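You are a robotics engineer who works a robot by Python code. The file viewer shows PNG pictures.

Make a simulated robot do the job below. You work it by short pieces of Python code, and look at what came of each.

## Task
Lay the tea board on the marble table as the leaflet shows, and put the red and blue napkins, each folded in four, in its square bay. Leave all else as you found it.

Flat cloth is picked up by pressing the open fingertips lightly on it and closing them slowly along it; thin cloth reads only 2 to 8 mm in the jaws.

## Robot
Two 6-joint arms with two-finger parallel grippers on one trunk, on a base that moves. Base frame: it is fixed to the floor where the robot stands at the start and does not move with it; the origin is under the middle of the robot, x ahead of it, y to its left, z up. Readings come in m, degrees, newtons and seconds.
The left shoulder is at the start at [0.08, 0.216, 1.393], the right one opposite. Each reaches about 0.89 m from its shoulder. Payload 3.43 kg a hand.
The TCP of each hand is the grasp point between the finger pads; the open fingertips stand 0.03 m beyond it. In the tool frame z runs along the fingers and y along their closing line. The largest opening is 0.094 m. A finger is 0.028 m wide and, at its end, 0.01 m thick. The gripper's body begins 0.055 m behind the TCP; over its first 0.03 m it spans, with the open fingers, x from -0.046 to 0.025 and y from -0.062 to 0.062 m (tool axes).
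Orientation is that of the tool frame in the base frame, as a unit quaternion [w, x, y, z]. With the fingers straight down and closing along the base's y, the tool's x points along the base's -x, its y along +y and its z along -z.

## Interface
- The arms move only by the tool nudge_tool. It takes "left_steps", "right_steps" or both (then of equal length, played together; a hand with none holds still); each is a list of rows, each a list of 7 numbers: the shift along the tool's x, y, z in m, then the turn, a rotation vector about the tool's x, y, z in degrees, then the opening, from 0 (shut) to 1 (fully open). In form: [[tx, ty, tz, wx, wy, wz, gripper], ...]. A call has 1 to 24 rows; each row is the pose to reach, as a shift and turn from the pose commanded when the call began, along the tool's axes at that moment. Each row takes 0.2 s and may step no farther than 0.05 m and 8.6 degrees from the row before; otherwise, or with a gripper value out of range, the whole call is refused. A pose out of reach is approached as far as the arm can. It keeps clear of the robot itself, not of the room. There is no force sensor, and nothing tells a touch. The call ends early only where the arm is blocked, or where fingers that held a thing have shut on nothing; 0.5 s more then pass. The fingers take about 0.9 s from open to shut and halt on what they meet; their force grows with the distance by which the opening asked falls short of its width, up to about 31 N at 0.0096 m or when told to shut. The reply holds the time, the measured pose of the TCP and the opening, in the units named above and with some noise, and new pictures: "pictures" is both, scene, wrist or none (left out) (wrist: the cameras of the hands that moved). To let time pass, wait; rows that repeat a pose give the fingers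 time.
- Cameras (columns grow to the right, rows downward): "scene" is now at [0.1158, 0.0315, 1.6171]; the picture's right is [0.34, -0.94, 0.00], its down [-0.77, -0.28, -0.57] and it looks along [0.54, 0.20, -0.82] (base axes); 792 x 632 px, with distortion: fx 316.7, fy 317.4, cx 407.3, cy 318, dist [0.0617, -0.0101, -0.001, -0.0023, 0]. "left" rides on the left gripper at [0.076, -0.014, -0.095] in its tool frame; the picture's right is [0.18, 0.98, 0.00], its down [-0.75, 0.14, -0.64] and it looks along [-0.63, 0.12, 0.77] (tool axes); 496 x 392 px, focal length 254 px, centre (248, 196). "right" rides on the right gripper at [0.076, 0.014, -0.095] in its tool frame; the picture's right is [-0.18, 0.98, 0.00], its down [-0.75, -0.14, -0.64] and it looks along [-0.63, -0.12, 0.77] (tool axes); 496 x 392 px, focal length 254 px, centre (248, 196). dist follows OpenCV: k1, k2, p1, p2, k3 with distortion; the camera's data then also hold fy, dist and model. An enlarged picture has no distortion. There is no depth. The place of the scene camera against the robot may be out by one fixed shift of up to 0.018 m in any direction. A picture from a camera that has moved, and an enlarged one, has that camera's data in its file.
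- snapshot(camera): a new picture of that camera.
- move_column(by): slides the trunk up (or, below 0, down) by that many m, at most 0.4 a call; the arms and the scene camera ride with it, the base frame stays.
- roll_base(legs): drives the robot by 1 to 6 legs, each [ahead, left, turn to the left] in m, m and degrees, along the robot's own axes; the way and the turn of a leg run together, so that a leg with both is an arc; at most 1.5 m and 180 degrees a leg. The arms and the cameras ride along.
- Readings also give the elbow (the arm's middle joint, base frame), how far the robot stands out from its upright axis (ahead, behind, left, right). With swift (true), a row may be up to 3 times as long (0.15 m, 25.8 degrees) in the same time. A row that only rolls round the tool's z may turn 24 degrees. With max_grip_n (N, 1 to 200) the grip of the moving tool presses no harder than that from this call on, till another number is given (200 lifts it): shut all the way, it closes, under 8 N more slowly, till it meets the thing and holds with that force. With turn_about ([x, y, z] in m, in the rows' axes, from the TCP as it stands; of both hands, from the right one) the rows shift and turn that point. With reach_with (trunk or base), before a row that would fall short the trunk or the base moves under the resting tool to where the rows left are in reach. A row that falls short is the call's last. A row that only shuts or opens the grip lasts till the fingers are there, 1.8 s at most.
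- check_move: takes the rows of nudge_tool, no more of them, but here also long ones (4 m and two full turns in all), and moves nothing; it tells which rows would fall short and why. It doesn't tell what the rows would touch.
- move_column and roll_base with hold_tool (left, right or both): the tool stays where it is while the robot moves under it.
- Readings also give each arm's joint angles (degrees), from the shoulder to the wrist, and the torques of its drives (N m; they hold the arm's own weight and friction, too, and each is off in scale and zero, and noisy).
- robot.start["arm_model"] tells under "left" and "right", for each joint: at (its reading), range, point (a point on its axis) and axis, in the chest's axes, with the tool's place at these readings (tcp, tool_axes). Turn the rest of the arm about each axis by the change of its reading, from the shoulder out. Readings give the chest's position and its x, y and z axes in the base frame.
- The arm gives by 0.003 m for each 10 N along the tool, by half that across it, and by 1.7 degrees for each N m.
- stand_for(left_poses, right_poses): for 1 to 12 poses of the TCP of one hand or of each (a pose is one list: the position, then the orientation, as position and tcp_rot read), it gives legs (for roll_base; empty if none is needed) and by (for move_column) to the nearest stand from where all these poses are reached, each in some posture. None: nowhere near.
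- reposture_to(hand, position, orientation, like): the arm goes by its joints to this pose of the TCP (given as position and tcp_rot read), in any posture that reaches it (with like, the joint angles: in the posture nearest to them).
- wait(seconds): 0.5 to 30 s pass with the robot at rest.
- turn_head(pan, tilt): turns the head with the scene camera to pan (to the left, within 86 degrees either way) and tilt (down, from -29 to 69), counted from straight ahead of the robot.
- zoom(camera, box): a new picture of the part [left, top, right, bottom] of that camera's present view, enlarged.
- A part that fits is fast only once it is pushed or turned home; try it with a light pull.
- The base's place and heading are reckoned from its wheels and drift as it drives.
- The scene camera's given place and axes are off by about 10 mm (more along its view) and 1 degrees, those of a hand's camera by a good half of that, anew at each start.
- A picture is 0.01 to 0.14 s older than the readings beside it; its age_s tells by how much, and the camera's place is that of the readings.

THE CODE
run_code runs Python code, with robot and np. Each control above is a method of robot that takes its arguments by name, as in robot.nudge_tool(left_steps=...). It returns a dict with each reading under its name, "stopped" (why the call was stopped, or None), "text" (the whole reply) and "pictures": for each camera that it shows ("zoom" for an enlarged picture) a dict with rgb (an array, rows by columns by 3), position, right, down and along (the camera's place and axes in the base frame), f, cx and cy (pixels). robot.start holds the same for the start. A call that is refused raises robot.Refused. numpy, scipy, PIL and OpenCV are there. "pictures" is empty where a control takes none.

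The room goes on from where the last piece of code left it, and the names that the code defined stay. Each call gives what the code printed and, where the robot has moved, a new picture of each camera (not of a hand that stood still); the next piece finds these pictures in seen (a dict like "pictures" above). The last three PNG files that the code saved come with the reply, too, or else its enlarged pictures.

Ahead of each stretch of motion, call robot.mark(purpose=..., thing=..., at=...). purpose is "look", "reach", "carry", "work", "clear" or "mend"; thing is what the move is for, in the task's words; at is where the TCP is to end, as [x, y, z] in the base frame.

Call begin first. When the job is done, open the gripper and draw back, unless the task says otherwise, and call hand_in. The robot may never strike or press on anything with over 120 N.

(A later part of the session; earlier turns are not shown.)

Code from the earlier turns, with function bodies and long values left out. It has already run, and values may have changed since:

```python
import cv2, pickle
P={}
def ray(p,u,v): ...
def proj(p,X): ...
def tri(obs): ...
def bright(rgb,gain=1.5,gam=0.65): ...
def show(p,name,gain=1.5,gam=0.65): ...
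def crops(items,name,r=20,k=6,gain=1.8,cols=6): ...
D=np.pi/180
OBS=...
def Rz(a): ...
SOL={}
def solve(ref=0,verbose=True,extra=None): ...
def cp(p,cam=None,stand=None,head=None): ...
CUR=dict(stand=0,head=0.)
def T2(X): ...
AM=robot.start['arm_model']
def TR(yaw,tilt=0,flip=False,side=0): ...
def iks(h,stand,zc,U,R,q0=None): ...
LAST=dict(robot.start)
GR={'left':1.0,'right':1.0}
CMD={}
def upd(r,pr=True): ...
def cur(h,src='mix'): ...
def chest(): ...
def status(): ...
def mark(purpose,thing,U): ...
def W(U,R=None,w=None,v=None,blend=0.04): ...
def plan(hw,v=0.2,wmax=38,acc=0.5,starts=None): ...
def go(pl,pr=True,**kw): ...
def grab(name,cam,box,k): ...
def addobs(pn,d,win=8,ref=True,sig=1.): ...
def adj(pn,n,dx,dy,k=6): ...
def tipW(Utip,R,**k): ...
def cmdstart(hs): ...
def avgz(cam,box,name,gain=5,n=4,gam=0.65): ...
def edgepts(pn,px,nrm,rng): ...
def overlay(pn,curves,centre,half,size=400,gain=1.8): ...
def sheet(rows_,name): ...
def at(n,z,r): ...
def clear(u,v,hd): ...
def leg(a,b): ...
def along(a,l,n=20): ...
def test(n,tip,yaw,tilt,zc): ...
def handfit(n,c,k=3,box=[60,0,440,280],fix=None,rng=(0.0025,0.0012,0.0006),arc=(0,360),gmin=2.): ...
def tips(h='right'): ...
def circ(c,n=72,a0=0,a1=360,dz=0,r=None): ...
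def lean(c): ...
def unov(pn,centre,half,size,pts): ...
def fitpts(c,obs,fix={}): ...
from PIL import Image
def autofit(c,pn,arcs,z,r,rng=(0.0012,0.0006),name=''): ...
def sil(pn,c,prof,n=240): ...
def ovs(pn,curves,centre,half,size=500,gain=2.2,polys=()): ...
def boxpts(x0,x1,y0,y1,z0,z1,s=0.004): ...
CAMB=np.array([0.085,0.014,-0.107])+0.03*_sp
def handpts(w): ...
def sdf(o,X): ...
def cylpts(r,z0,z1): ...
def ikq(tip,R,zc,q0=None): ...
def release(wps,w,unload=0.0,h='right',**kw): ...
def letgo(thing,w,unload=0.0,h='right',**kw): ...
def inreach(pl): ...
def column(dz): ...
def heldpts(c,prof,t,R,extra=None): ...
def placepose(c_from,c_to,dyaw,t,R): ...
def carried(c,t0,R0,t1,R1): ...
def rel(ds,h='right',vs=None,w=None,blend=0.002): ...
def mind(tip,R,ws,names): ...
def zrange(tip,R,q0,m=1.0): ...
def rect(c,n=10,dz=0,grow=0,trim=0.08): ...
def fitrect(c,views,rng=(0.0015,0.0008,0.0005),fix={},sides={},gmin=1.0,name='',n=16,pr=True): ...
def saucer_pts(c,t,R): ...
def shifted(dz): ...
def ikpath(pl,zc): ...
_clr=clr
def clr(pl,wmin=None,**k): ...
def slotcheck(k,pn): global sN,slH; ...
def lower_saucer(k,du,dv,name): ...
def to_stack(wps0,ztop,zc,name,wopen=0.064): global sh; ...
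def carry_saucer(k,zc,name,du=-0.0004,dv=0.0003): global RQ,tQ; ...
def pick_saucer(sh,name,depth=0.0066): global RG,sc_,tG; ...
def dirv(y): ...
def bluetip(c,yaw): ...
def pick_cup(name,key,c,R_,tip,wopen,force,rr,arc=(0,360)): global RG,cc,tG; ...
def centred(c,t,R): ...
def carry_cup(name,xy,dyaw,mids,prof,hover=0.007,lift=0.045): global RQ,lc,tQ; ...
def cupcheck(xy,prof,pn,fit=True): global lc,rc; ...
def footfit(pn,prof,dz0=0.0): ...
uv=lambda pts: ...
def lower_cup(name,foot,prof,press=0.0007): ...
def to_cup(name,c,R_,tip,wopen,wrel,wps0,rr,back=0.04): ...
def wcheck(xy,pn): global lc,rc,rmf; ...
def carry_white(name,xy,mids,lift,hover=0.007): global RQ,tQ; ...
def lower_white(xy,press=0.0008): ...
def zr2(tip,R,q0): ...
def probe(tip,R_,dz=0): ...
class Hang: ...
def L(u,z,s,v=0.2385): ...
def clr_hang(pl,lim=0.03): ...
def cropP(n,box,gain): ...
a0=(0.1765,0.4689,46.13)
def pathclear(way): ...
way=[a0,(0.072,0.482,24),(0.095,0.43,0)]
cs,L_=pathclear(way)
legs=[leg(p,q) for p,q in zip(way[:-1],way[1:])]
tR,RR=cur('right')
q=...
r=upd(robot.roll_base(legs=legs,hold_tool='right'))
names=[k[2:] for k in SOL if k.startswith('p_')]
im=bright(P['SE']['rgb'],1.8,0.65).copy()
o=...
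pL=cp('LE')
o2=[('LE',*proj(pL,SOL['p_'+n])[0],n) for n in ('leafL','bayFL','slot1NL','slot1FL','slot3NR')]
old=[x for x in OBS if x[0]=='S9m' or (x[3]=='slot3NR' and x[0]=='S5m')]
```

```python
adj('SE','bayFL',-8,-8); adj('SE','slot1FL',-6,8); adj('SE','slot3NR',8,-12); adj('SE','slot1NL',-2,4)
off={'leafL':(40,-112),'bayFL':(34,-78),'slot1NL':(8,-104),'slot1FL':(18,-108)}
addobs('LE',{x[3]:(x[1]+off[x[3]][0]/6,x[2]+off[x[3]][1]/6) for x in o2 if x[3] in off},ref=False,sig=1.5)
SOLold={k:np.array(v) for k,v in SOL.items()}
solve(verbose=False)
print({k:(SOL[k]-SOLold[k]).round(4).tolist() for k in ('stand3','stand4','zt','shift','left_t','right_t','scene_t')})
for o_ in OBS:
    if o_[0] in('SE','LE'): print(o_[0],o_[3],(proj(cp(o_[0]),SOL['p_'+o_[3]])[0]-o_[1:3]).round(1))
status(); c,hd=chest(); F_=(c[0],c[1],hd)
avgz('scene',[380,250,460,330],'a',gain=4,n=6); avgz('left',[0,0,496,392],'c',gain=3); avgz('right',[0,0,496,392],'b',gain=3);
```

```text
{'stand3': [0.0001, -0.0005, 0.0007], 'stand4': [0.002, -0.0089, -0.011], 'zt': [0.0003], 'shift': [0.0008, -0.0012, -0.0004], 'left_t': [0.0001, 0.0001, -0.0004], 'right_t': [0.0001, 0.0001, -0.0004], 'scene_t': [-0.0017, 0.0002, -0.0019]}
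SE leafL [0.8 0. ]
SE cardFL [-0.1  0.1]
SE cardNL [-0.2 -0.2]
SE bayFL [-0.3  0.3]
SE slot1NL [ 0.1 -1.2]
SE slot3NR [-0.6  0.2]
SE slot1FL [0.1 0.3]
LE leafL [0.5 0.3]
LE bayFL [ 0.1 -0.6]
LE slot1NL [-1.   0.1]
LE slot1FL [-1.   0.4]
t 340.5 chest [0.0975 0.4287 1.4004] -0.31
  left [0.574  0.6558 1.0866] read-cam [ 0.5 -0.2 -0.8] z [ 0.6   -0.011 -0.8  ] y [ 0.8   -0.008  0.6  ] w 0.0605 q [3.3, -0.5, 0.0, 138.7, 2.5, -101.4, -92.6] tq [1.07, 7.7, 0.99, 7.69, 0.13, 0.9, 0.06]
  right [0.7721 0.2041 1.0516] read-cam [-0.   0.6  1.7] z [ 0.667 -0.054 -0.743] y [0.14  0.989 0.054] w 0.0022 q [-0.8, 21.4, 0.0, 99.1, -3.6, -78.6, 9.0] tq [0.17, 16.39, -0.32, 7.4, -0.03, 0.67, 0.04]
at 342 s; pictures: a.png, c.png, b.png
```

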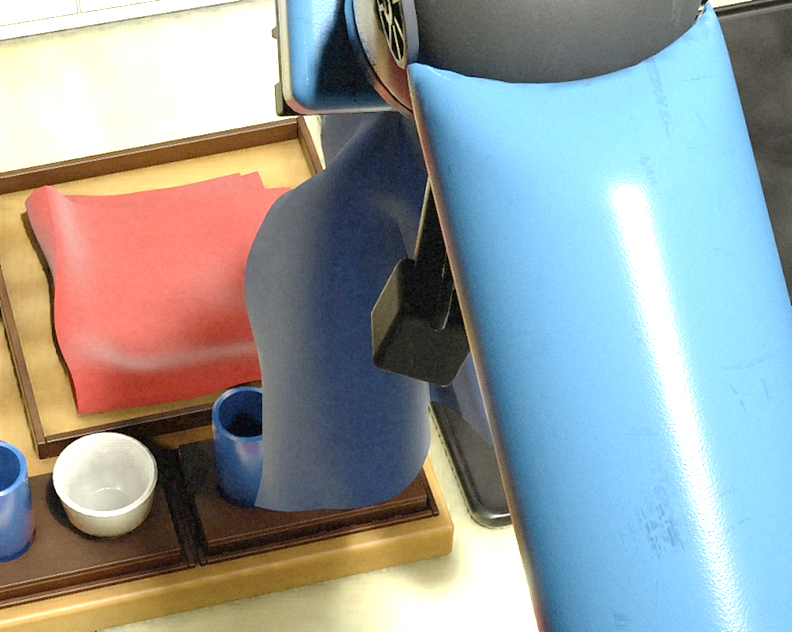

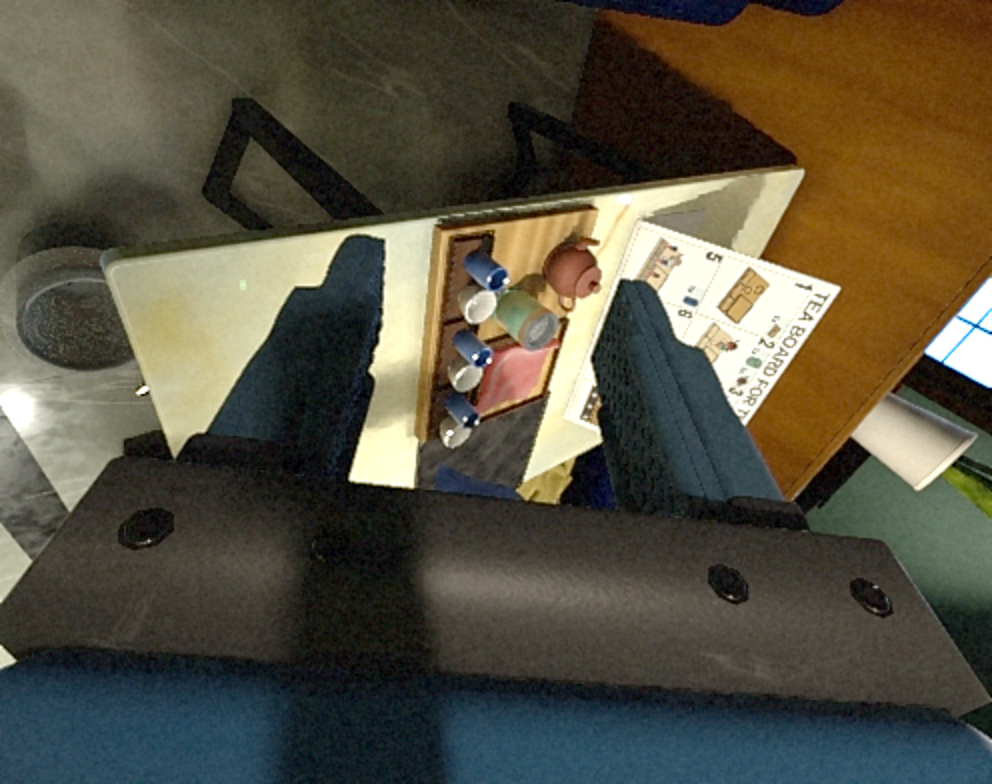

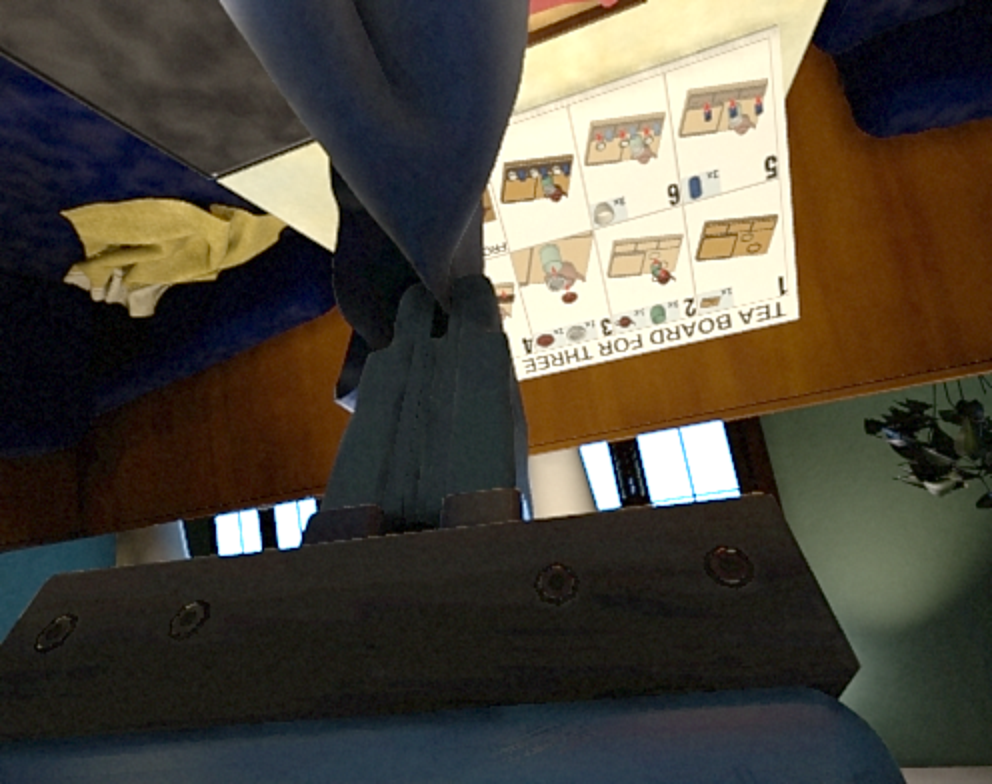

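```python
grab('LE2','left',[200,215,300,260],6); show(P['LE2'],'c',gain=4)
show(P['SD'],'b',gain=2.5); print(P['LE2']['rgb'].shape,P['SD']['rgb'].shape)
```

```text
(391, 796, 3) (948, 1197, 3)
at 342 s; pictures: c.png, b.png
```

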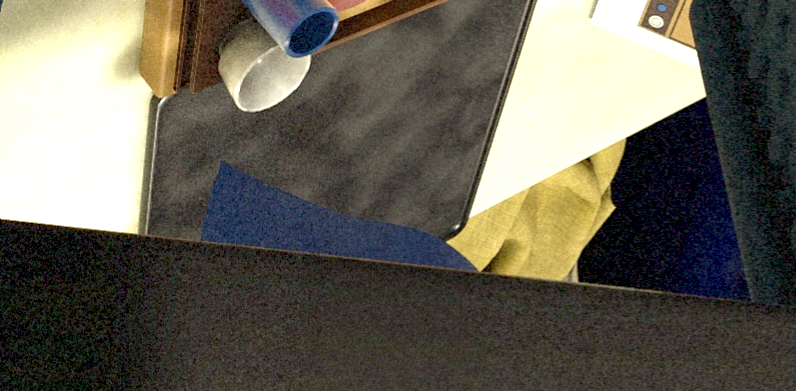

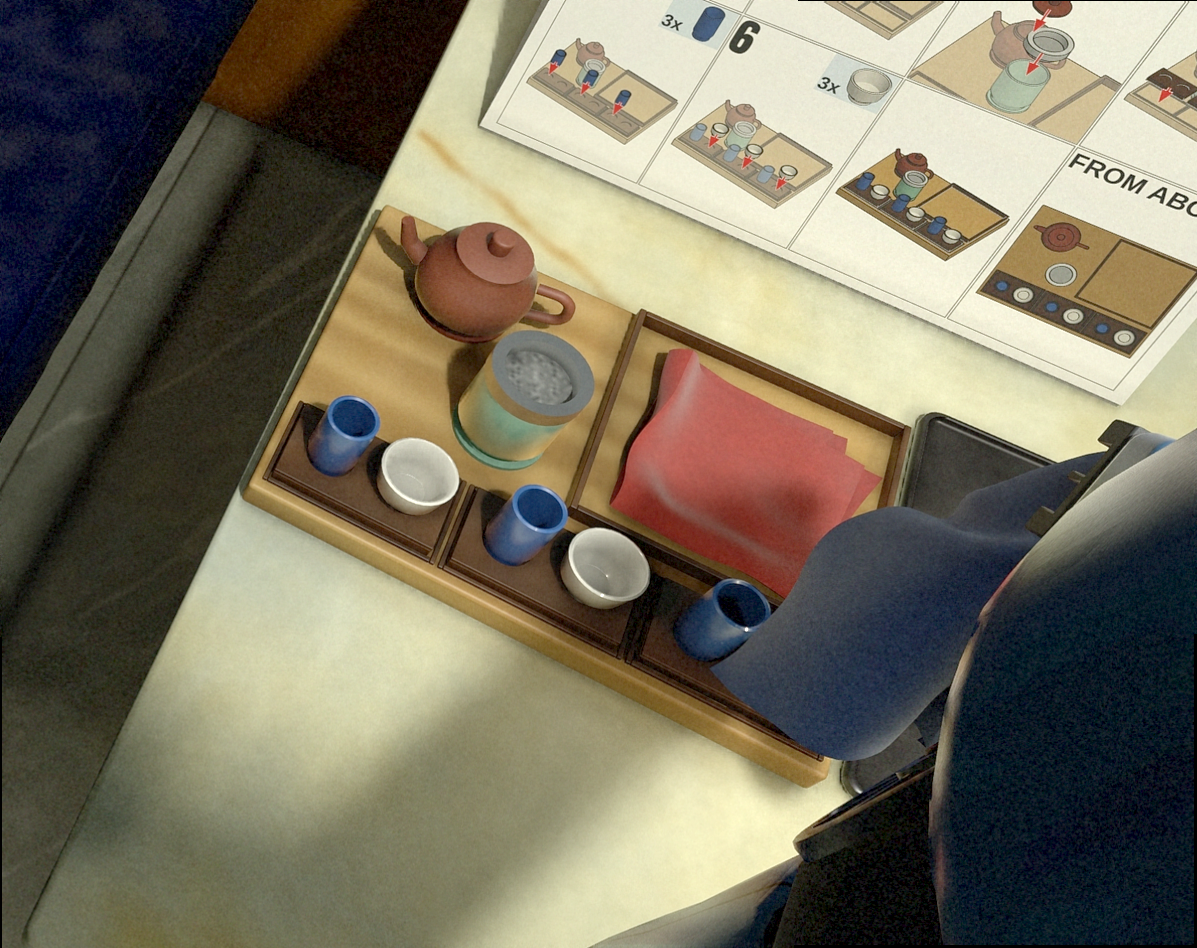

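```python
def triT(obs):
    X,res=tri([(cp(p) if isinstance(p,str) else p,x,y) for p,x,y in obs]); return T2(X).round(4),res
print(triT([('SE',603,888),('LE2',222,160)]), tips())
def epi(pa,xa,pb,curve):
    """3D point: pixel xa in pa, matched to the polyline curve in pb"""
    pa,pb=cp(pa),cp(pb); c=np.array(curve,float); best=None
    for i in range(len(c)-1):
        for s in np.linspace(0,1,30):
            x=c[i]+(c[i+1]-c[i])*s; X,res=tri([(pa,*xa),(pb,*x)])
            o1,d1=ray(pa,*xa); e=np.linalg.norm(np.cross(X-o1,d1))
            if best is None or e<best[0]: best=(e,T2(X).round(4),x.round(0))
    return best[1],round(best[0],4),best[2]
side=[(603,888),(607,860),(607,825),(603,790),(596,755),(600,720),(612,695)]
for xa in [(260,182),(300,203),(350,219),(420,230)]: print('side',epi('LE2',xa,'SE',side))
bot=[(603,888),(630,890),(660,889),(690,882),(710,868),(716,850)]
for xa in [(212,195),(203,235)]: print('bottom',epi('LE2',xa,'SE',bot))
```

```text
(array([0.7603, 0.2575, 0.8348]), [0.0021, 0.0021]) [0.7921 0.2024 1.0293]
side (array([0.7728, 0.251 , 0.8485]), 0.0001, array([607., 853.]))
side (array([0.7824, 0.2484, 0.8637]), 0.0, array([607., 824.]))
side (array([0.7963, 0.2471, 0.8795]), 0.0001, array([603., 789.]))
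side (array([0.8201, 0.2437, 0.8962]), 0.0001, array([598., 739.]))
bottom (array([0.7908, 0.1763, 0.7966]), 0.0, array([714., 856.]))
bottom (array([0.7355, 0.2585, 0.8644]), 0.0, array([610., 889.]))
at 342 s; pictures: none, as the robot has not moved
```

```python
def plane_of(p,a,b):
    p=cp(p) if isinstance(p,str) else p
    n=np.cross(ray(p,*a)[1],ray(p,*b)[1]); return T2(n/np.linalg.norm(n))
def unit(x): x=np.array(x,float); return x/np.linalg.norm(x)
nS=plane_of('SE',(603,888),(635,890)); nL=plane_of('LE2',(222,160),(203,235)); nD=plane_of('SD',(712,668),(770,720))
print(nS,nL,nD)
es=unit([0.0221,-0.0091,0.0289])
for n_ in (nS,nL,nD):
    e=unit(np.cross(n_,es)); e*=np.sign(e[2]); print('E0 dir',e.round(2),'normal',np.cross(e,es).round(2))
e=unit(np.cross(nS,nL)); print(e, e@es); e=unit(np.cross(nD,nL)); print(e,e@es)
```

```text
[-0.7661  0.2712 -0.5827] [-0.728   0.0675 -0.6822] [-0.759   0.304  -0.5757]
E0 dir [0.26 0.96 0.1 ] normal [ 0.76 -0.14 -0.63]
E0 dir [-0.48  0.67  0.57] normal [ 0.65  0.7  -0.28]
E0 dir [0.36 0.93 0.02] normal [ 0.72 -0.27 -0.64]
[-0.638  -0.431   0.6382] 0.22040449762063338
[-0.6508 -0.381   0.6568] 0.21507241627645754
at 342 s; pictures: none, as the robot has not moved
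```

```python
def TRr(yaw,tilt,roll=0): return TR(yaw,tilt)@Rz(roll*D)
print(TRr(0,90,30).round(2)); print(TRr(-45,45,90).round(2)); print(TRr(45,45,-90).round(2))
def ikh(h,tip,R_,zc,q0=None): return iks(h,F_,zc,np.array(tip)-0.03*R_[:,2],R_,q0 if q0 is not None else AM[h]['at'])
KL=[('pre',[0.60,0.345,0.865],TRr(-10,88,30)),('grasp',[0.67,0.33,0.865],TRr(-10,88,30)),('hang1',[0.65,0.38,1.07],TRr(-50,80,90)),('hang2',[0.70,0.44,0.96],TRr(-45,70,90)),('near',[0.56,0.44,0.80],TRr(-45,55,90)),('end',[0.69,0.44,0.715],TRr(-45,45,90))]
KR=[('pres',[0.69,0.27,1.04],TR(-20,42)),('low',[0.66,0.25,0.90],TR(10,50)),('gr',[0.66,0.32,0.85],TRr(30,88,0)),('hang2',[0.70,0.225,0.96],TRr(45,70,-90)),('near',[0.56,0.225,0.80],TRr(45,55,-90)),('end',[0.69,0.225,0.715],TRr(45,45,-90)),('pinch',[0.625,0.335,0.70],TR(0,0))]
for zc in (1.40,1.30,1.25):
    print('zc',zc)
    for h,K in (('left',KL),('right',KR)):
        q=None
        for n,tp,R_ in K:
            q,e,el=ikh(h,tp,R_,zc,q); print('  ',h,n,q.astype(int).tolist(),e,el)
```

```text
[[-0.    0.    1.  ]
 [ 0.5   0.87  0.  ]
 [-0.87  0.5  -0.  ]]
[[ 0.71  0.5   0.5 ]
 [ 0.71 -0.5  -0.5 ]
 [-0.    0.71 -0.71]]
[[ 0.71 -0.5   0.5 ]
 [-0.71 -0.5   0.5 ]
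 [-0.   -0.71 -0.71]]
zc 1.4
   left pre [-53, 2, 0, 64, -111, -48, 92] 0.0 [0.206 0.606 1.039]
   left grasp [-46, 12, 0, 50, -120, -43, 100] 0.0 [0.257 0.562 1.054]
   left hang1 [-15, -2, 0, 112, -128, 46, 41] 0.0 [0.201 0.638 1.037]
   left hang2 [-7, 2, 0, 95, -127, 46, 32] 0.0 [0.227 0.637 1.039]
   left near [-15, -13, 0, 91, -135, 35, 33] 0.0 [0.132 0.656 1.039]
   left end [-12, 17, 0, 45, -132, 31, 22] 0.0 [0.317 0.613 1.065]
   right pres [-17, 11, 0, 116, -24, -91, 29] 0.0 [0.279 0.244 1.052]
   right low [-1, -8, 0, 107, 9, -50, -11] 0.0 [0.163 0.212 1.036]
   right gr [2, -3, 0, 66, 124, -40, -132] 0.0 [0.191 0.212 1.036]
   right hang2 [21, 6, 0, 90, 66, -70, -166] 0.0 [0.246 0.185 1.044]
   right near [24, -10, 0, 91, 53, -67, -172] 0.0156 [0.149 0.225 1.037]
   right end [13, 16, 0, 49, 47, -50, -172] 0.0158 [0.307 0.182 1.062]
   right pinch [-16, 24, 0, 44, 0, -69, 15] 0.0 [0.353 0.261 1.085]
zc 1.3
   left pre [-53, -5, 0, 90, -92, -44, 65] 0.0 [0.183 0.638 0.936]
   left grasp [-46, 4, 0, 80, -94, -36, 67] 0.0 [0.223 0.597 0.942]
   left hang1 [-15, 4, 0, 124, -139, 59, 58] 0.0 [0.239 0.627 0.941]
   left hang2 [-7, 4, 0, 110, -137, 58, 49] 0.0 [0.242 0.635 0.942]
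   left near [-15, -16, 0, 112, -148, 49, 49] 0.0 [0.116 0.661 0.942]
   left end [-12, 9, 0, 76, -150, 49, 45] 0.0 [0.267 0.624 0.947]
   right pres [-17, 22, 0, 123, -25, -107, 21] 0.0 [0.337 0.262 0.977]
   right low [-1, -5, 0, 122, 7, -68, -8] 0.0 [0.184 0.213 0.936]
   right gr [2, -10, 0, 93, 98, -32, -101] 0.0 [0.147 0.214 0.937]
   right hang2 [21, 8, 0, 105, 62, -78, -149] 0.0 [0.259 0.18  0.947]
   right near [26, -13, 0, 109, 52, -79, -164] 0.0 [0.138 0.232 0.938]
   right end [15, 10, 0, 75, 42, -65, -162] 0.0 [0.271 0.187 0.949]
   right pinch [-16, 18, 0, 73, 0, -91, 15] 0.0 [0.318 0.251 0.967]
zc 1.25
   left pre [-53, -6, 0, 100, -83, -44, 52] 0.0 [0.179 0.643 0.886]
   left grasp [-46, 3, 0, 90, -82, -37, 51] 0.0 [0.218 0.602 0.891]
   left hang1 [-15, 9, 0, 129, -142, 66, 65] 0.0 [0.27  0.619 0.899]
   left hang2 [-7, 7, 0, 116, -141, 64, 56] 0.0 [0.261 0.633 0.896]
   left near [-15, -16, 0, 120, -151, 57, 55] 0.0 [0.118 0.66  0.891]
   left end [-12, 8, 0, 87, -153, 57, 50] 0.0 [0.26  0.626 0.896]
   right pres [-17, 28, 0, 124, -26, -115, 18] 0.0 [0.372 0.272 0.949]
   right low [-1, -1, 0, 128, 7, -78, -7] 0.0 [0.208 0.213 0.887]
   right gr [2, -12, 0, 103, 84, -32, -84] 0.0 [0.138 0.214 0.888]
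   right hang2 [21, 11, 0, 111, 60, -82, -141] 0.0 [0.275 0.174 0.902]
   right near [26, -12, 0, 117, 51, -84, -157] 0.0 [0.141 0.23  0.888]
   right end [15, 9, 0, 85, 40, -72, -155] 0.0 [0.264 0.189 0.897]
   right pinch [-16, 18, 0, 82, 0, -100, 15] 0.0 [0.317 0.251 0.916]
at 342 s; pictures: none, as the robot has not moved
```

```python
def ikp(pl,every=3):
    zc=chest()[0][2]; out={}
    for h,path in pl['path'].items():
        q=np.array(LAST[h+'_joint angles']) if 'q0' not in pl else pl['q0'][h]; Q=[q]; E=[]; EL=[]
        for t,R_,w in path:
            q,e,el=iks(h,F_,zc,t,R_,q); Q.append(q); E.append(e); EL.append(el)
        Q=np.array(Q); out[h]=Q
        print(' ',h,len(path),'rows; worst e',max(E),'max step',np.abs(np.diff(Q,axis=0)).max(0).astype(int).tolist(),'min|J6|',np.abs(Q[:,5]).min(),'end',Q[-1].astype(int).tolist(),'J7',Q[:,6].min(),Q[:,6].max(),'J5',Q[:,4].min(),Q[:,4].max())
    return out
def armpts(t,R_,w):
    X=np.vstack(list(handpts(w).values()))@R_.T+t
    return X
def handgap(pl):
    from scipy.spatial import cKDTree
    best=(9,0)
    n=len(next(iter(pl['path'].values())))
    for i in range(n):
        pp={h:(pl['path'][h][i] if h in pl['path'] else (*cur(h),GR[h]*0.094)) for h in ('left','right')} if i==0 or len(pl['path'])==2 else {**pp,**{h:pl['path'][h][i] for h in pl['path']}}
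        X={}
        for h,(t,R_,w) in pp.items():
            Y=np.vstack(list(handpts(w).values())); 
            if h=='left': Y=np.vstack([Y,CAMB*[1,-1,1]])
            ang=np.linspace(0,2*np.pi,12,endpoint=False); Wr=np.array([[0.05*np.cos(a),0.05*np.sin(a),-z] for a in ang for z in np.arange(0.12,0.26,0.02)])
            X[h]=np.vstack([Y,Wr])@R_.T+t
        d=cKDTree(X['left']).query(X['right'])[0].min()
        if d<best[0]: best=(round(d,3),i)
    print('  hands gap',best)
tR,RR=cur('right'); tp0=tips()
Ry=Rz(-15*D); RR1=Ry@RR; tipR=np.array([0.70,0.265,1.05])
C0=tipR+Ry@(np.array([0.7603,0.2575,0.8348])-tp0); dg=Ry@unit([0,-0.53,0.85]); G=C0+0.018*dg
RL1=TRr(-5,88,30); tipL=G+0.012*RL1[:,2]; print(C0,G,RL1.round(2))
pl=plan({'left':[tipW([0.575,0.50,0.955],TRr(-3,58,62),w=0.06,blend=0.08),tipW(tipL-0.075*RL1[:,2],RL1,w=0.06)],
         'right':[tipW(tp0*0.35+tipR*0.65,Rz(-10*D)@RR,blend=0.08),tipW(tipR,RR1)]},v=0.15,acc=0.3,wmax=30)
Q=ikp(pl); print(Q['left'].astype(int)); clr(pl); _clr(pl,h='left',lim=0.05); handgap(pl); print(inreach(pl),GR)
```

```text
[0.6835 0.3264 0.8555] [0.6811 0.3172 0.8708] [[ 0.01  0.09  1.  ]
 [ 0.5   0.86 -0.09]
 [-0.87  0.5  -0.03]]
  left 17 rows; worst e 0.0 max step [6, 5, 0, 10, 12, 9, 17] min|J6| 42.0 end [-55, 9, 0, 56, -107, -54, 90] J7 -92.6 90.0 J5 -107.0 2.5
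  right 17 rows; worst e 0.0 max step [2, 1, 0, 2, 2, 2, 3] min|J6| 78.0 end [-16, 13, 0, 115, -23, -92, 32] J7 9.0 32.0 J5 -23.0 -3.6
[[   3    0    0  138    2 -101  -92]
 [   2   -1    0  139    2 -100  -91]
 [   0   -4    0  139    1  -95  -87]
 [  -4   -9    0  138   -1  -87  -80]
 [ -10  -12    0  136   -5  -78  -72]
 [ -15  -15    0  133   -9  -70  -62]
 [ -21  -17    0  130  -16  -63  -51]
 [ -27  -18    0  126  -23  -57  -38]
 [ -33  -18    0  121  -31  -51  -24]
 [ -38  -17    0  115  -41  -47   -9]
 [ -42  -15    0  108  -51  -44    6]
 [ -45  -12    0  101  -62  -43   22]
 [ -48   -8    0   93  -74  -42   39]
 [ -51   -4    0   83  -85  -44   55]
 [ -53    1    0   73  -95  -47   70]
 [ -54    5    0   65 -102  -50   81]
 [ -55    8    0   59 -106  -53   87]
 [ -55    9    0   56 -107  -54   90]]
  clear: []
  clear: []
  hands gap (0.104, 12)
True {'left': 0.6382978723404255, 'right': 0.0}
at 342 s; pictures: scene
```

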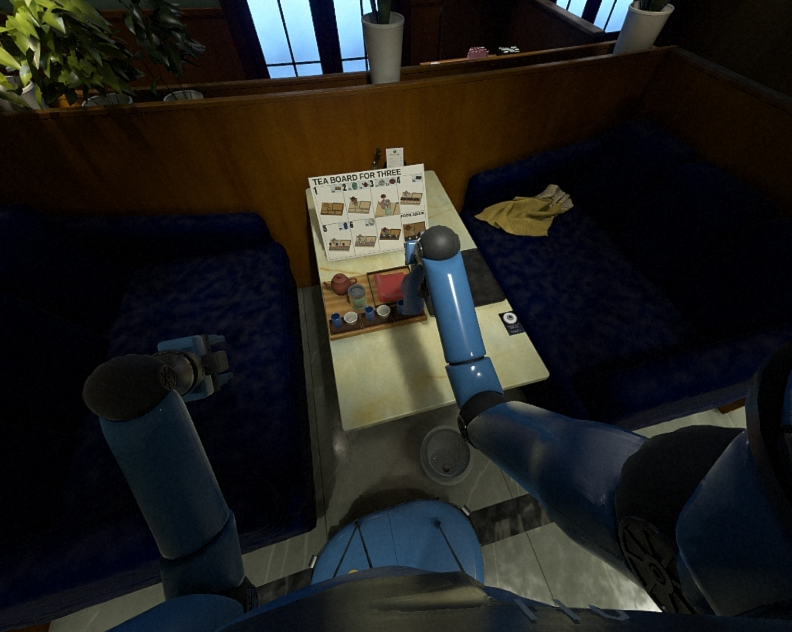

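```python
mark('mend','blue napkin: take a corner with the left hand',tipL-0.03*RL1[:,2]); r=go(pl)
avgz('left',[0,0,496,392],'c',gain=3); avgz('right',[0,0,496,392],'b',gain=3); avgz('scene',[330,270,470,400],'a',gain=3);
```

```text
t 346.0 chest [0.0977 0.4276 1.4004] -0.31
  left [0.5876 0.3254 0.874 ] read-cam [ 0.8 -1.  -0.5] z [ 0.996 -0.087 -0.032] y [0.091 0.863 0.497] w 0.0605 q [-55.3, 8.8, 0.0, 56.1, -107.4, -54.0, 90.2] tq [1.07, 10.35, 0.63, 8.41, -0.72, -0.43, 0.03]
  right [0.6816 0.272  1.0717] read-cam [-0.1 -0.2  1.5] z [ 0.633 -0.225 -0.74 ] y [0.394 0.918 0.057] w 0.0025 q [-16.2, 13.2, 0.0, 115.3, -23.0, -92.0, 31.8] tq [-0.27, 13.54, -0.37, 6.47, -0.42, 0.69, 0.12]
  err left [-0.8 -0.   0. ] [-0.14 -0.1  -0.01]
  err right [ 0.5  0.3 -0.5] [ 0.11 -0.25 -0.15]
at 347 s; pictures: scene, right, left, c.png, b.png, a.png
```

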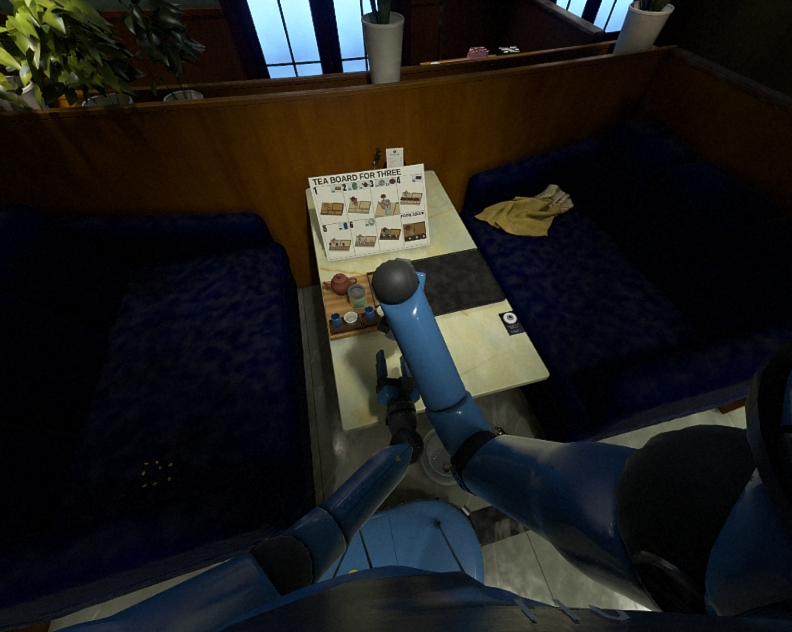

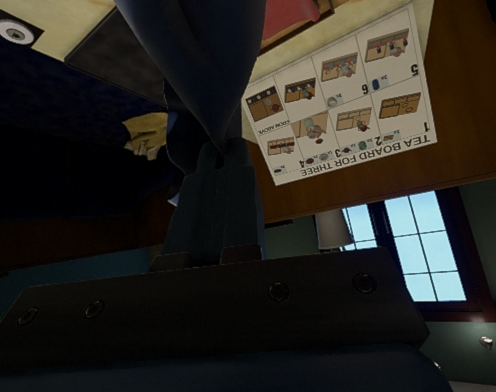

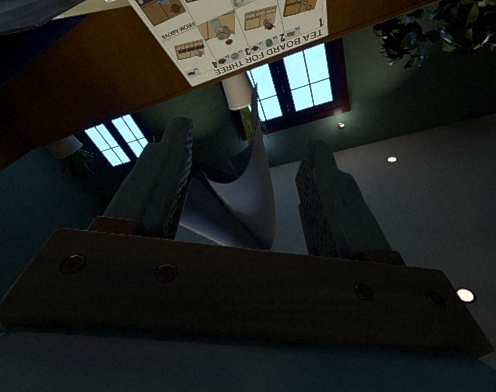

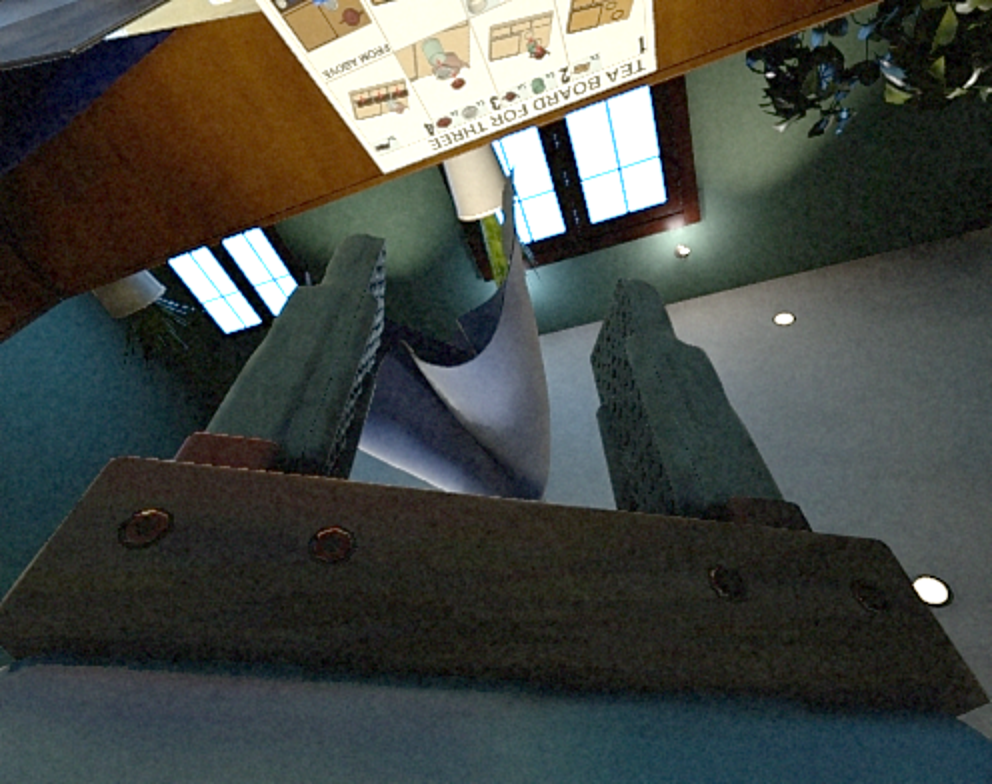

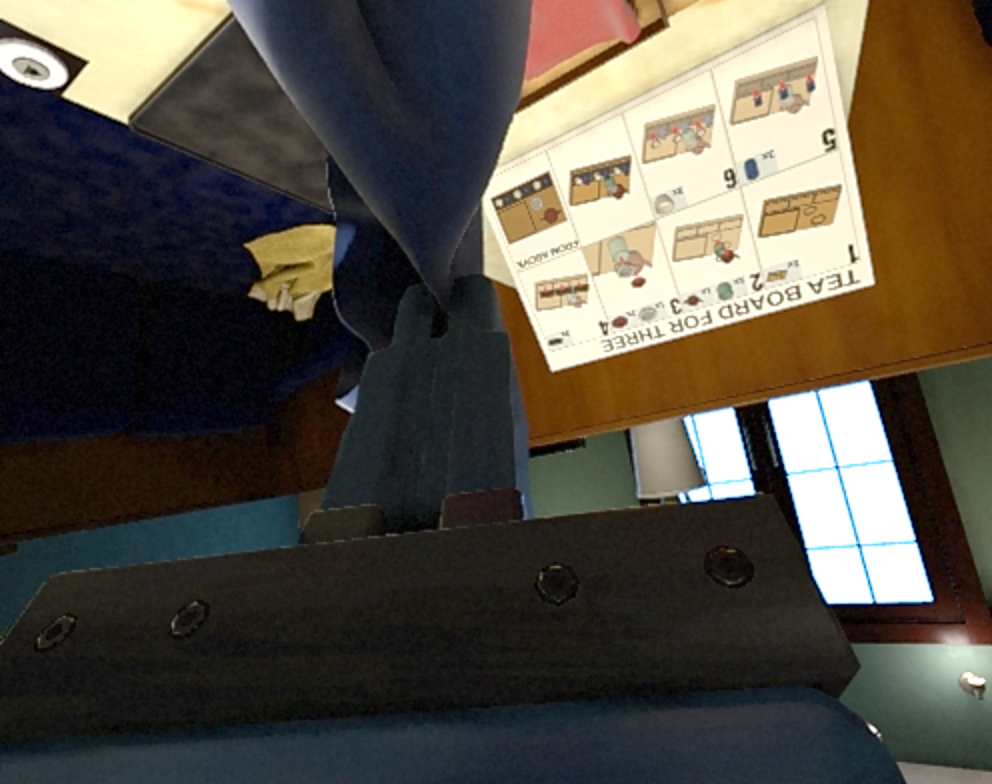

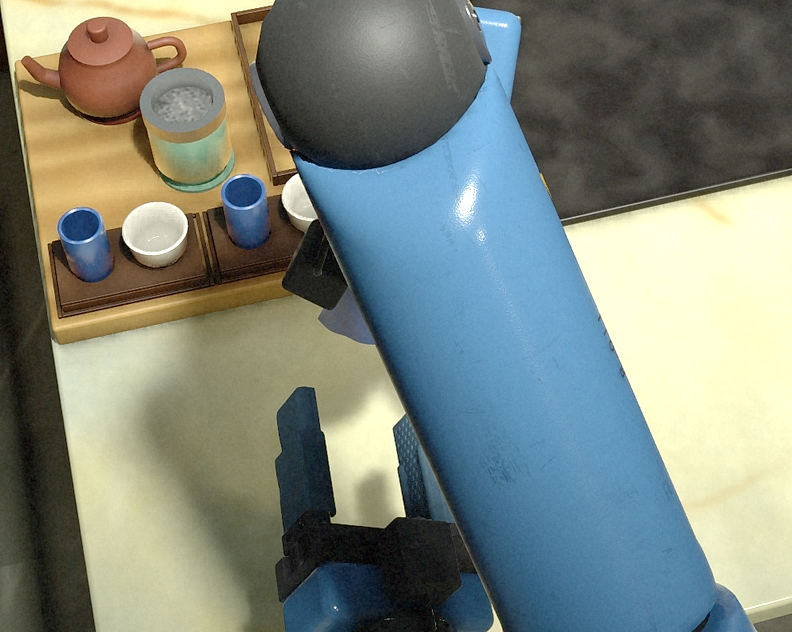

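```python
print(P['c']['rgb'].shape,P['a']['rgb'].shape)
X,res=triT([('c',513/2,170/2),('a',319,319)]); print(X,res,C0)
tL,RL=cur('left'); print('in left tool frame (from tips)',(RL.T@(X-tL)-[0,0,0.03]).round(4))
grab('LG','left',[170,60,310,260],4); show(P['LG'],'c2',gain=4)
```

```text
(392, 496, 3) (632, 792, 3)
[0.6821 0.328  0.8582] [0.0001, 0.0001] [0.6835 0.3264 0.8555]
in left tool frame (from tips) [0.0165 0.0031 0.0643]
at 347 s; pictures: c2.png
```

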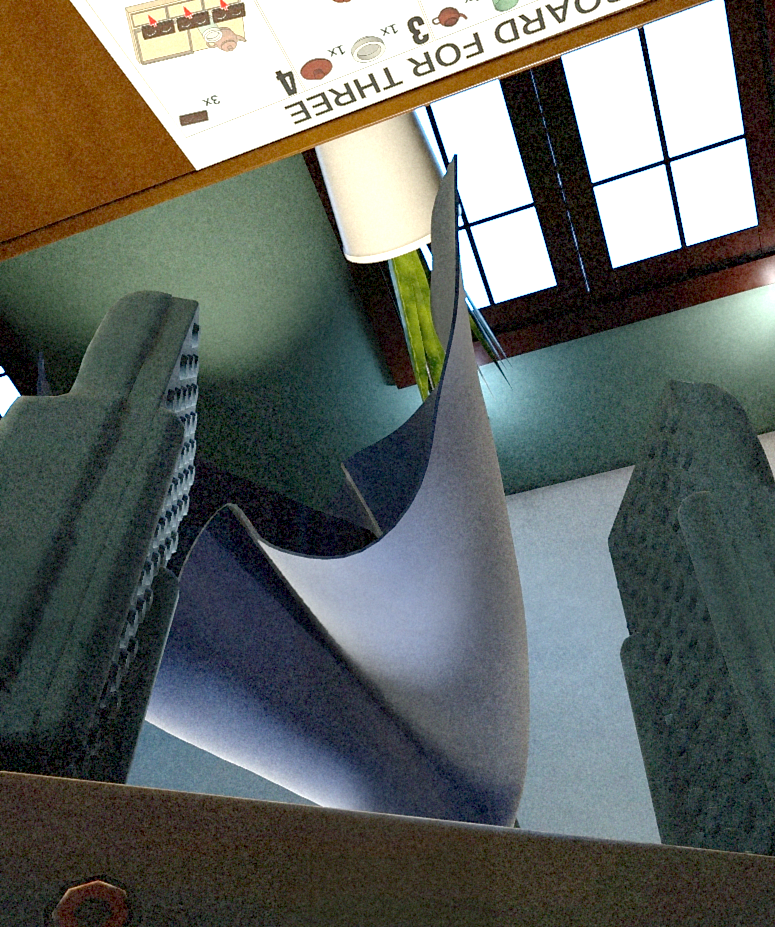

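```python
tL,RL=CMD['left']
T=tL+RL@[-0.001,0.003,0.077]
pl=plan({'left':[W(tL+RL@[-0.001,0.003,0.05],RL,w=0.05,v=0.09,blend=0.01),W(T,RL,w=0.036,v=0.06)]},starts=cmdstart(['left']),acc=0.3)
pl['path']['left']+=[(T,RL,0.0)]
ikp(pl)
if inreach(pl):
    mark('mend','blue napkin: take a corner with the left hand',T); r=go(pl)
    grab('LG1','left',[150,60,350,270],4); show(P['LG1'],'c2',gain=4); avgz('scene',[340,280,450,380],'a',gain=3);
```

```text
left 8 rows; worst e 0.0 max step [2, 3, 0, 4, 2, 1, 2] min|J6| 49.0 end [-47, 20, 0, 39, -117, -49, 100] J7 90.0 100.0 J5 -117.0 -107.0
t 349.2 chest [0.0977 0.4278 1.4004] -0.31
  left [0.6643 0.3209 0.873 ] read-cam [ 1.1 -1.  -0.3] z [ 0.996 -0.088 -0.033] y [0.093 0.861 0.5  ] w 0.0058 q [-46.9, 20.4, 0.0, 38.9, -117.4, -49.0, 100.0] tq [1.07, 12.98, 0.68, 8.15, -0.65, -0.75, 0.05]
  right [0.6811 0.272  1.0724] read-cam [0.  0.1 1.3] z [ 0.633 -0.225 -0.741] y [0.393 0.918 0.057] w 0.0025 q [-16.2, 13.2, 0.0, 115.5, -23.0, -92.1, 31.8] tq [-0.1, 13.58, -0.45, 6.55, -0.37, 0.63, 0.08]
  err left [-1.  -0.2 -0.3] [ 0.02 -0.    0.01]
at 353 s; pictures: scene, left, c2.png, a.png
```

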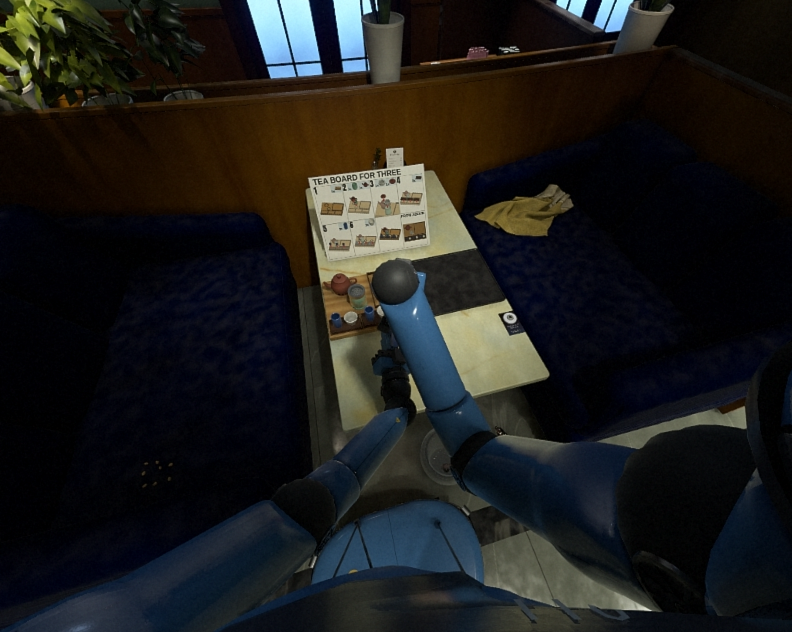

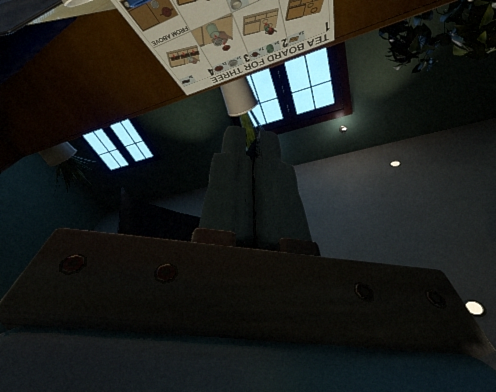

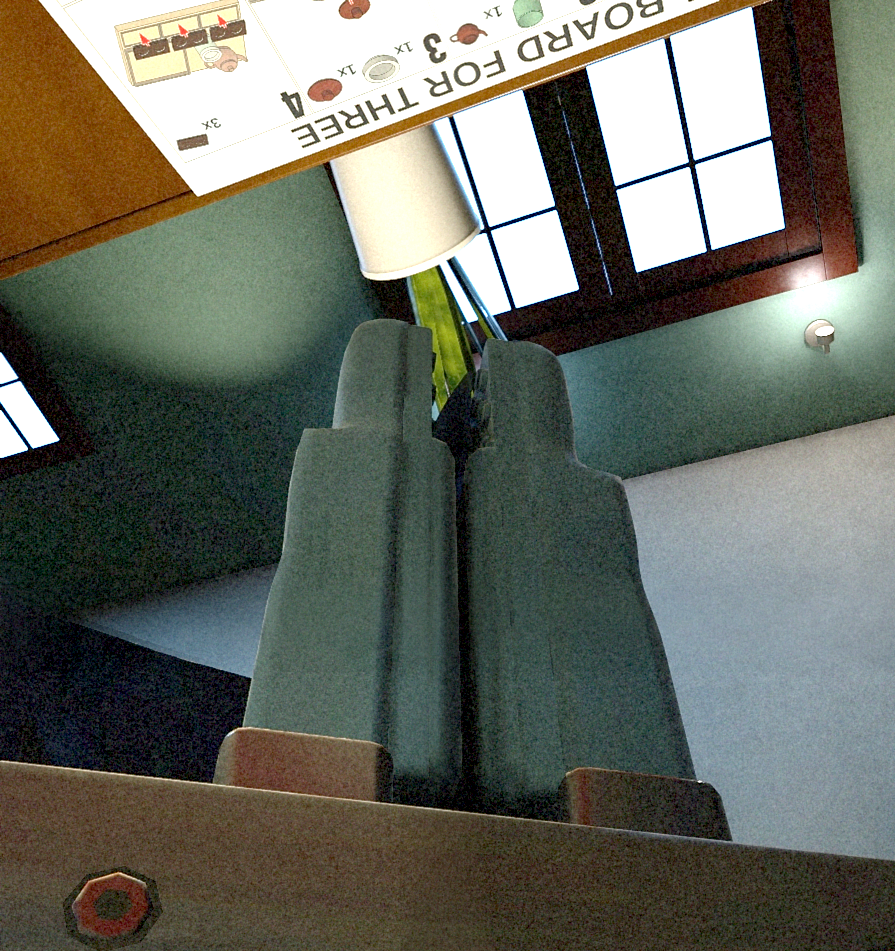

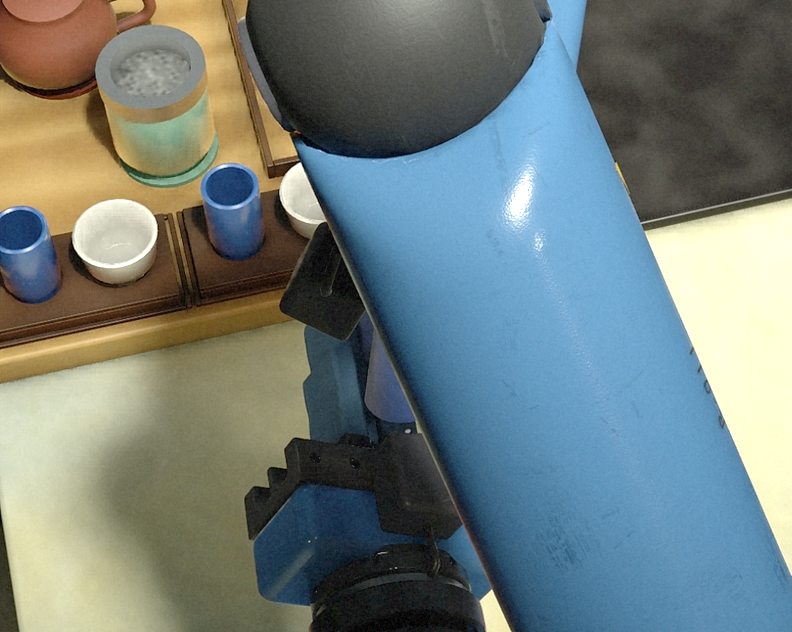

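```python
pl=plan({'left':[tipW([0.685,0.365,0.92],TRr(-14,78,50),blend=0.05),tipW([0.665,0.385,1.015],TRr(-42,68,80))],
         'right':[tipW([0.685,0.245,1.02],TR(-4,44),blend=0.05),tipW([0.665,0.245,0.965],TR(14,50))]},v=0.12,acc=0.3,wmax=20,starts=cmdstart(['left','right']))
Q=ikp(pl); print(Q['left'].astype(int)); clr(pl); _clr(pl,h='left',lim=0.05); handgap(pl)
print([round(float(np.linalg.norm((a[0]+0.02*a[1][:,2])-(b[0]+0.02*b[1][:,2]))),3) for a,b in zip(pl['path']['left'],pl['path']['right'])]); print(inreach(pl))
```

```text
left 21 rows; worst e 0.0 max step [2, 4, 0, 8, 16, 5, 19] min|J6| 17.0 end [-19, -1, 0, 109, 30, -46, -111] J7 -111.0 100.0 J5 -117.4 30.0
  right 21 rows; worst e 0.0 max step [2, 2, 0, 1, 3, 2, 4] min|J6| 63.0 end [2, -5, 0, 116, 14, -63, -17] J7 -17.0 31.8 J5 -23.0 14.0
[[ -46   20    0   38 -117  -49  100]
 [ -47   19    0   42 -116  -48   98]
 [ -46   16    0   49 -114  -44   91]
 [ -44   12    0   57 -109  -39   81]
 [ -43    9    0   64 -104  -35   72]
 [ -42    7    0   70  -98  -31   61]
 [ -40    5    0   75  -91  -27   51]
 [ -39    3    0   79  -84  -24   39]
 [ -37    1    0   83  -75  -21   26]
 [ -35    0    0   86  -63  -19   11]
 [ -34   -1    0   89  -49  -17   -6]
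 [ -32   -2    0   92  -33  -17  -25]
 [ -30   -2    0   95  -18  -18  -44]
 [ -29   -3    0   97   -4  -20  -60]
 [ -27   -3    0  100    6  -23  -73]
 [ -26   -3    0  102   14  -26  -84]
 [ -24   -3    0  104   19  -30  -92]
 [ -22   -2    0  105   24  -35  -98]
 [ -21   -2    0  107   27  -39 -104]
 [ -20   -1    0  108   29  -43 -108]
 [ -19   -1    0  109   30  -45 -110]
 [ -19   -1    0  109   30  -46 -111]]
  clear: []
  clear: []
  hands gap (0.075, 10)
[0.19, 0.183, 0.176, 0.17, 0.165, 0.16, 0.155, 0.151, 0.147, 0.144, 0.141, 0.139, 0.138, 0.137, 0.138, 0.14, 0.143, 0.147, 0.152, 0.154, 0.155]
True
at 353 s; pictures: scene
```

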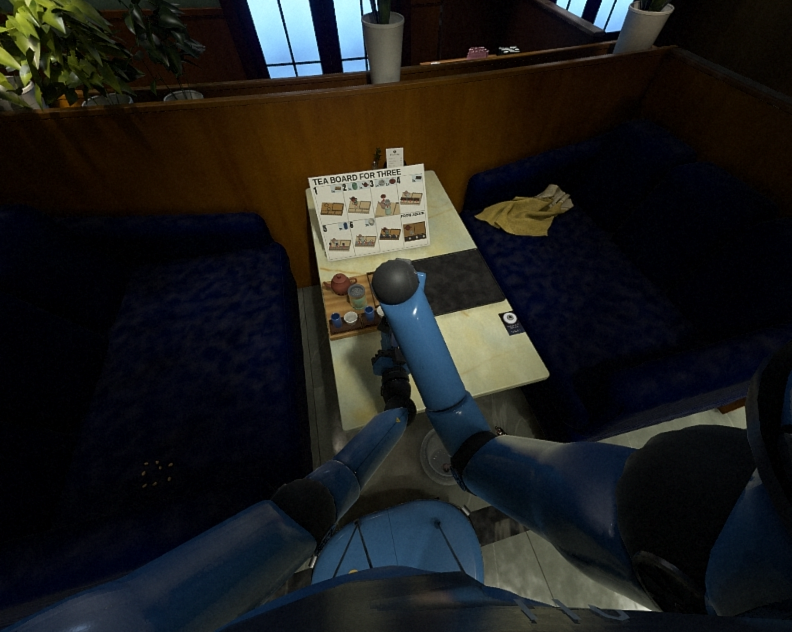

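```python
pl=plan({'left':[tipW([0.685,0.365,0.92],TRr(-12,68,50),blend=0.05),tipW([0.665,0.385,1.015],TRr(-42,62,80))],
         'right':[tipW([0.685,0.245,1.02],TR(-4,44),blend=0.05),tipW([0.665,0.245,0.965],TR(14,50))]},v=0.12,acc=0.3,wmax=21,starts=cmdstart(['left','right']))
Q=ikp(pl); handgap(pl)
if inreach(pl):
    mark('mend','blue napkin: lift it by its corner',pl['path']['left'][-1][0]); r=go(pl)
    avgz('left',[0,0,496,392],'c',gain=3); avgz('right',[0,0,496,392],'b',gain=3); avgz('scene',[310,250,470,400],'a',gain=3);
```

```text
left 22 rows; worst e 0.0 max step [2, 4, 0, 8, 11, 4, 14] min|J6| 29.0 end [-20, 1, 0, 111, 24, -55, -105] J7 -105.0 100.0 J5 -117.4 24.0
  right 22 rows; worst e 0.0 max step [1, 2, 0, 1, 2, 2, 3] min|J6| 63.0 end [2, -5, 0, 116, 14, -63, -17] J7 -17.0 31.8 J5 -23.0 14.0
  hands gap (0.066, 11)
t 357.8 chest [0.0977 0.4278 1.4004] -0.31
  left [0.6444 0.4021 1.0284] read-cam [ 0.5 -0.7 -1. ] z [ 0.658 -0.59  -0.467] y [ 0.458 -0.178  0.871] w 0.0058 q [-19.7, 1.2, 0.0, 110.8, 24.1, -54.2, -105.5] tq [1.26, 9.77, 0.84, 10.17, 0.38, 1.28, 0.0]
  right [0.6426 0.2394 0.9848] read-cam [ 0.1 -0.2  1.1] z [ 0.741  0.187 -0.644] y [-0.241  0.97   0.004] w 0.0025 q [1.6, -5.0, 0.0, 116.5, 13.6, -63.5, -16.5] tq [0.16, 8.78, -0.31, 7.23, -0.05, 0.73, 0.08]
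  err left [-0.7 -0.5 -0.8] [-0.08 -0.1   0.15]
  err right [-0.1 -0.   0.5] [ 0.18  0.18 -0.04]
at 364 s; pictures: scene, right, left, c.png, b.png, a.png
```

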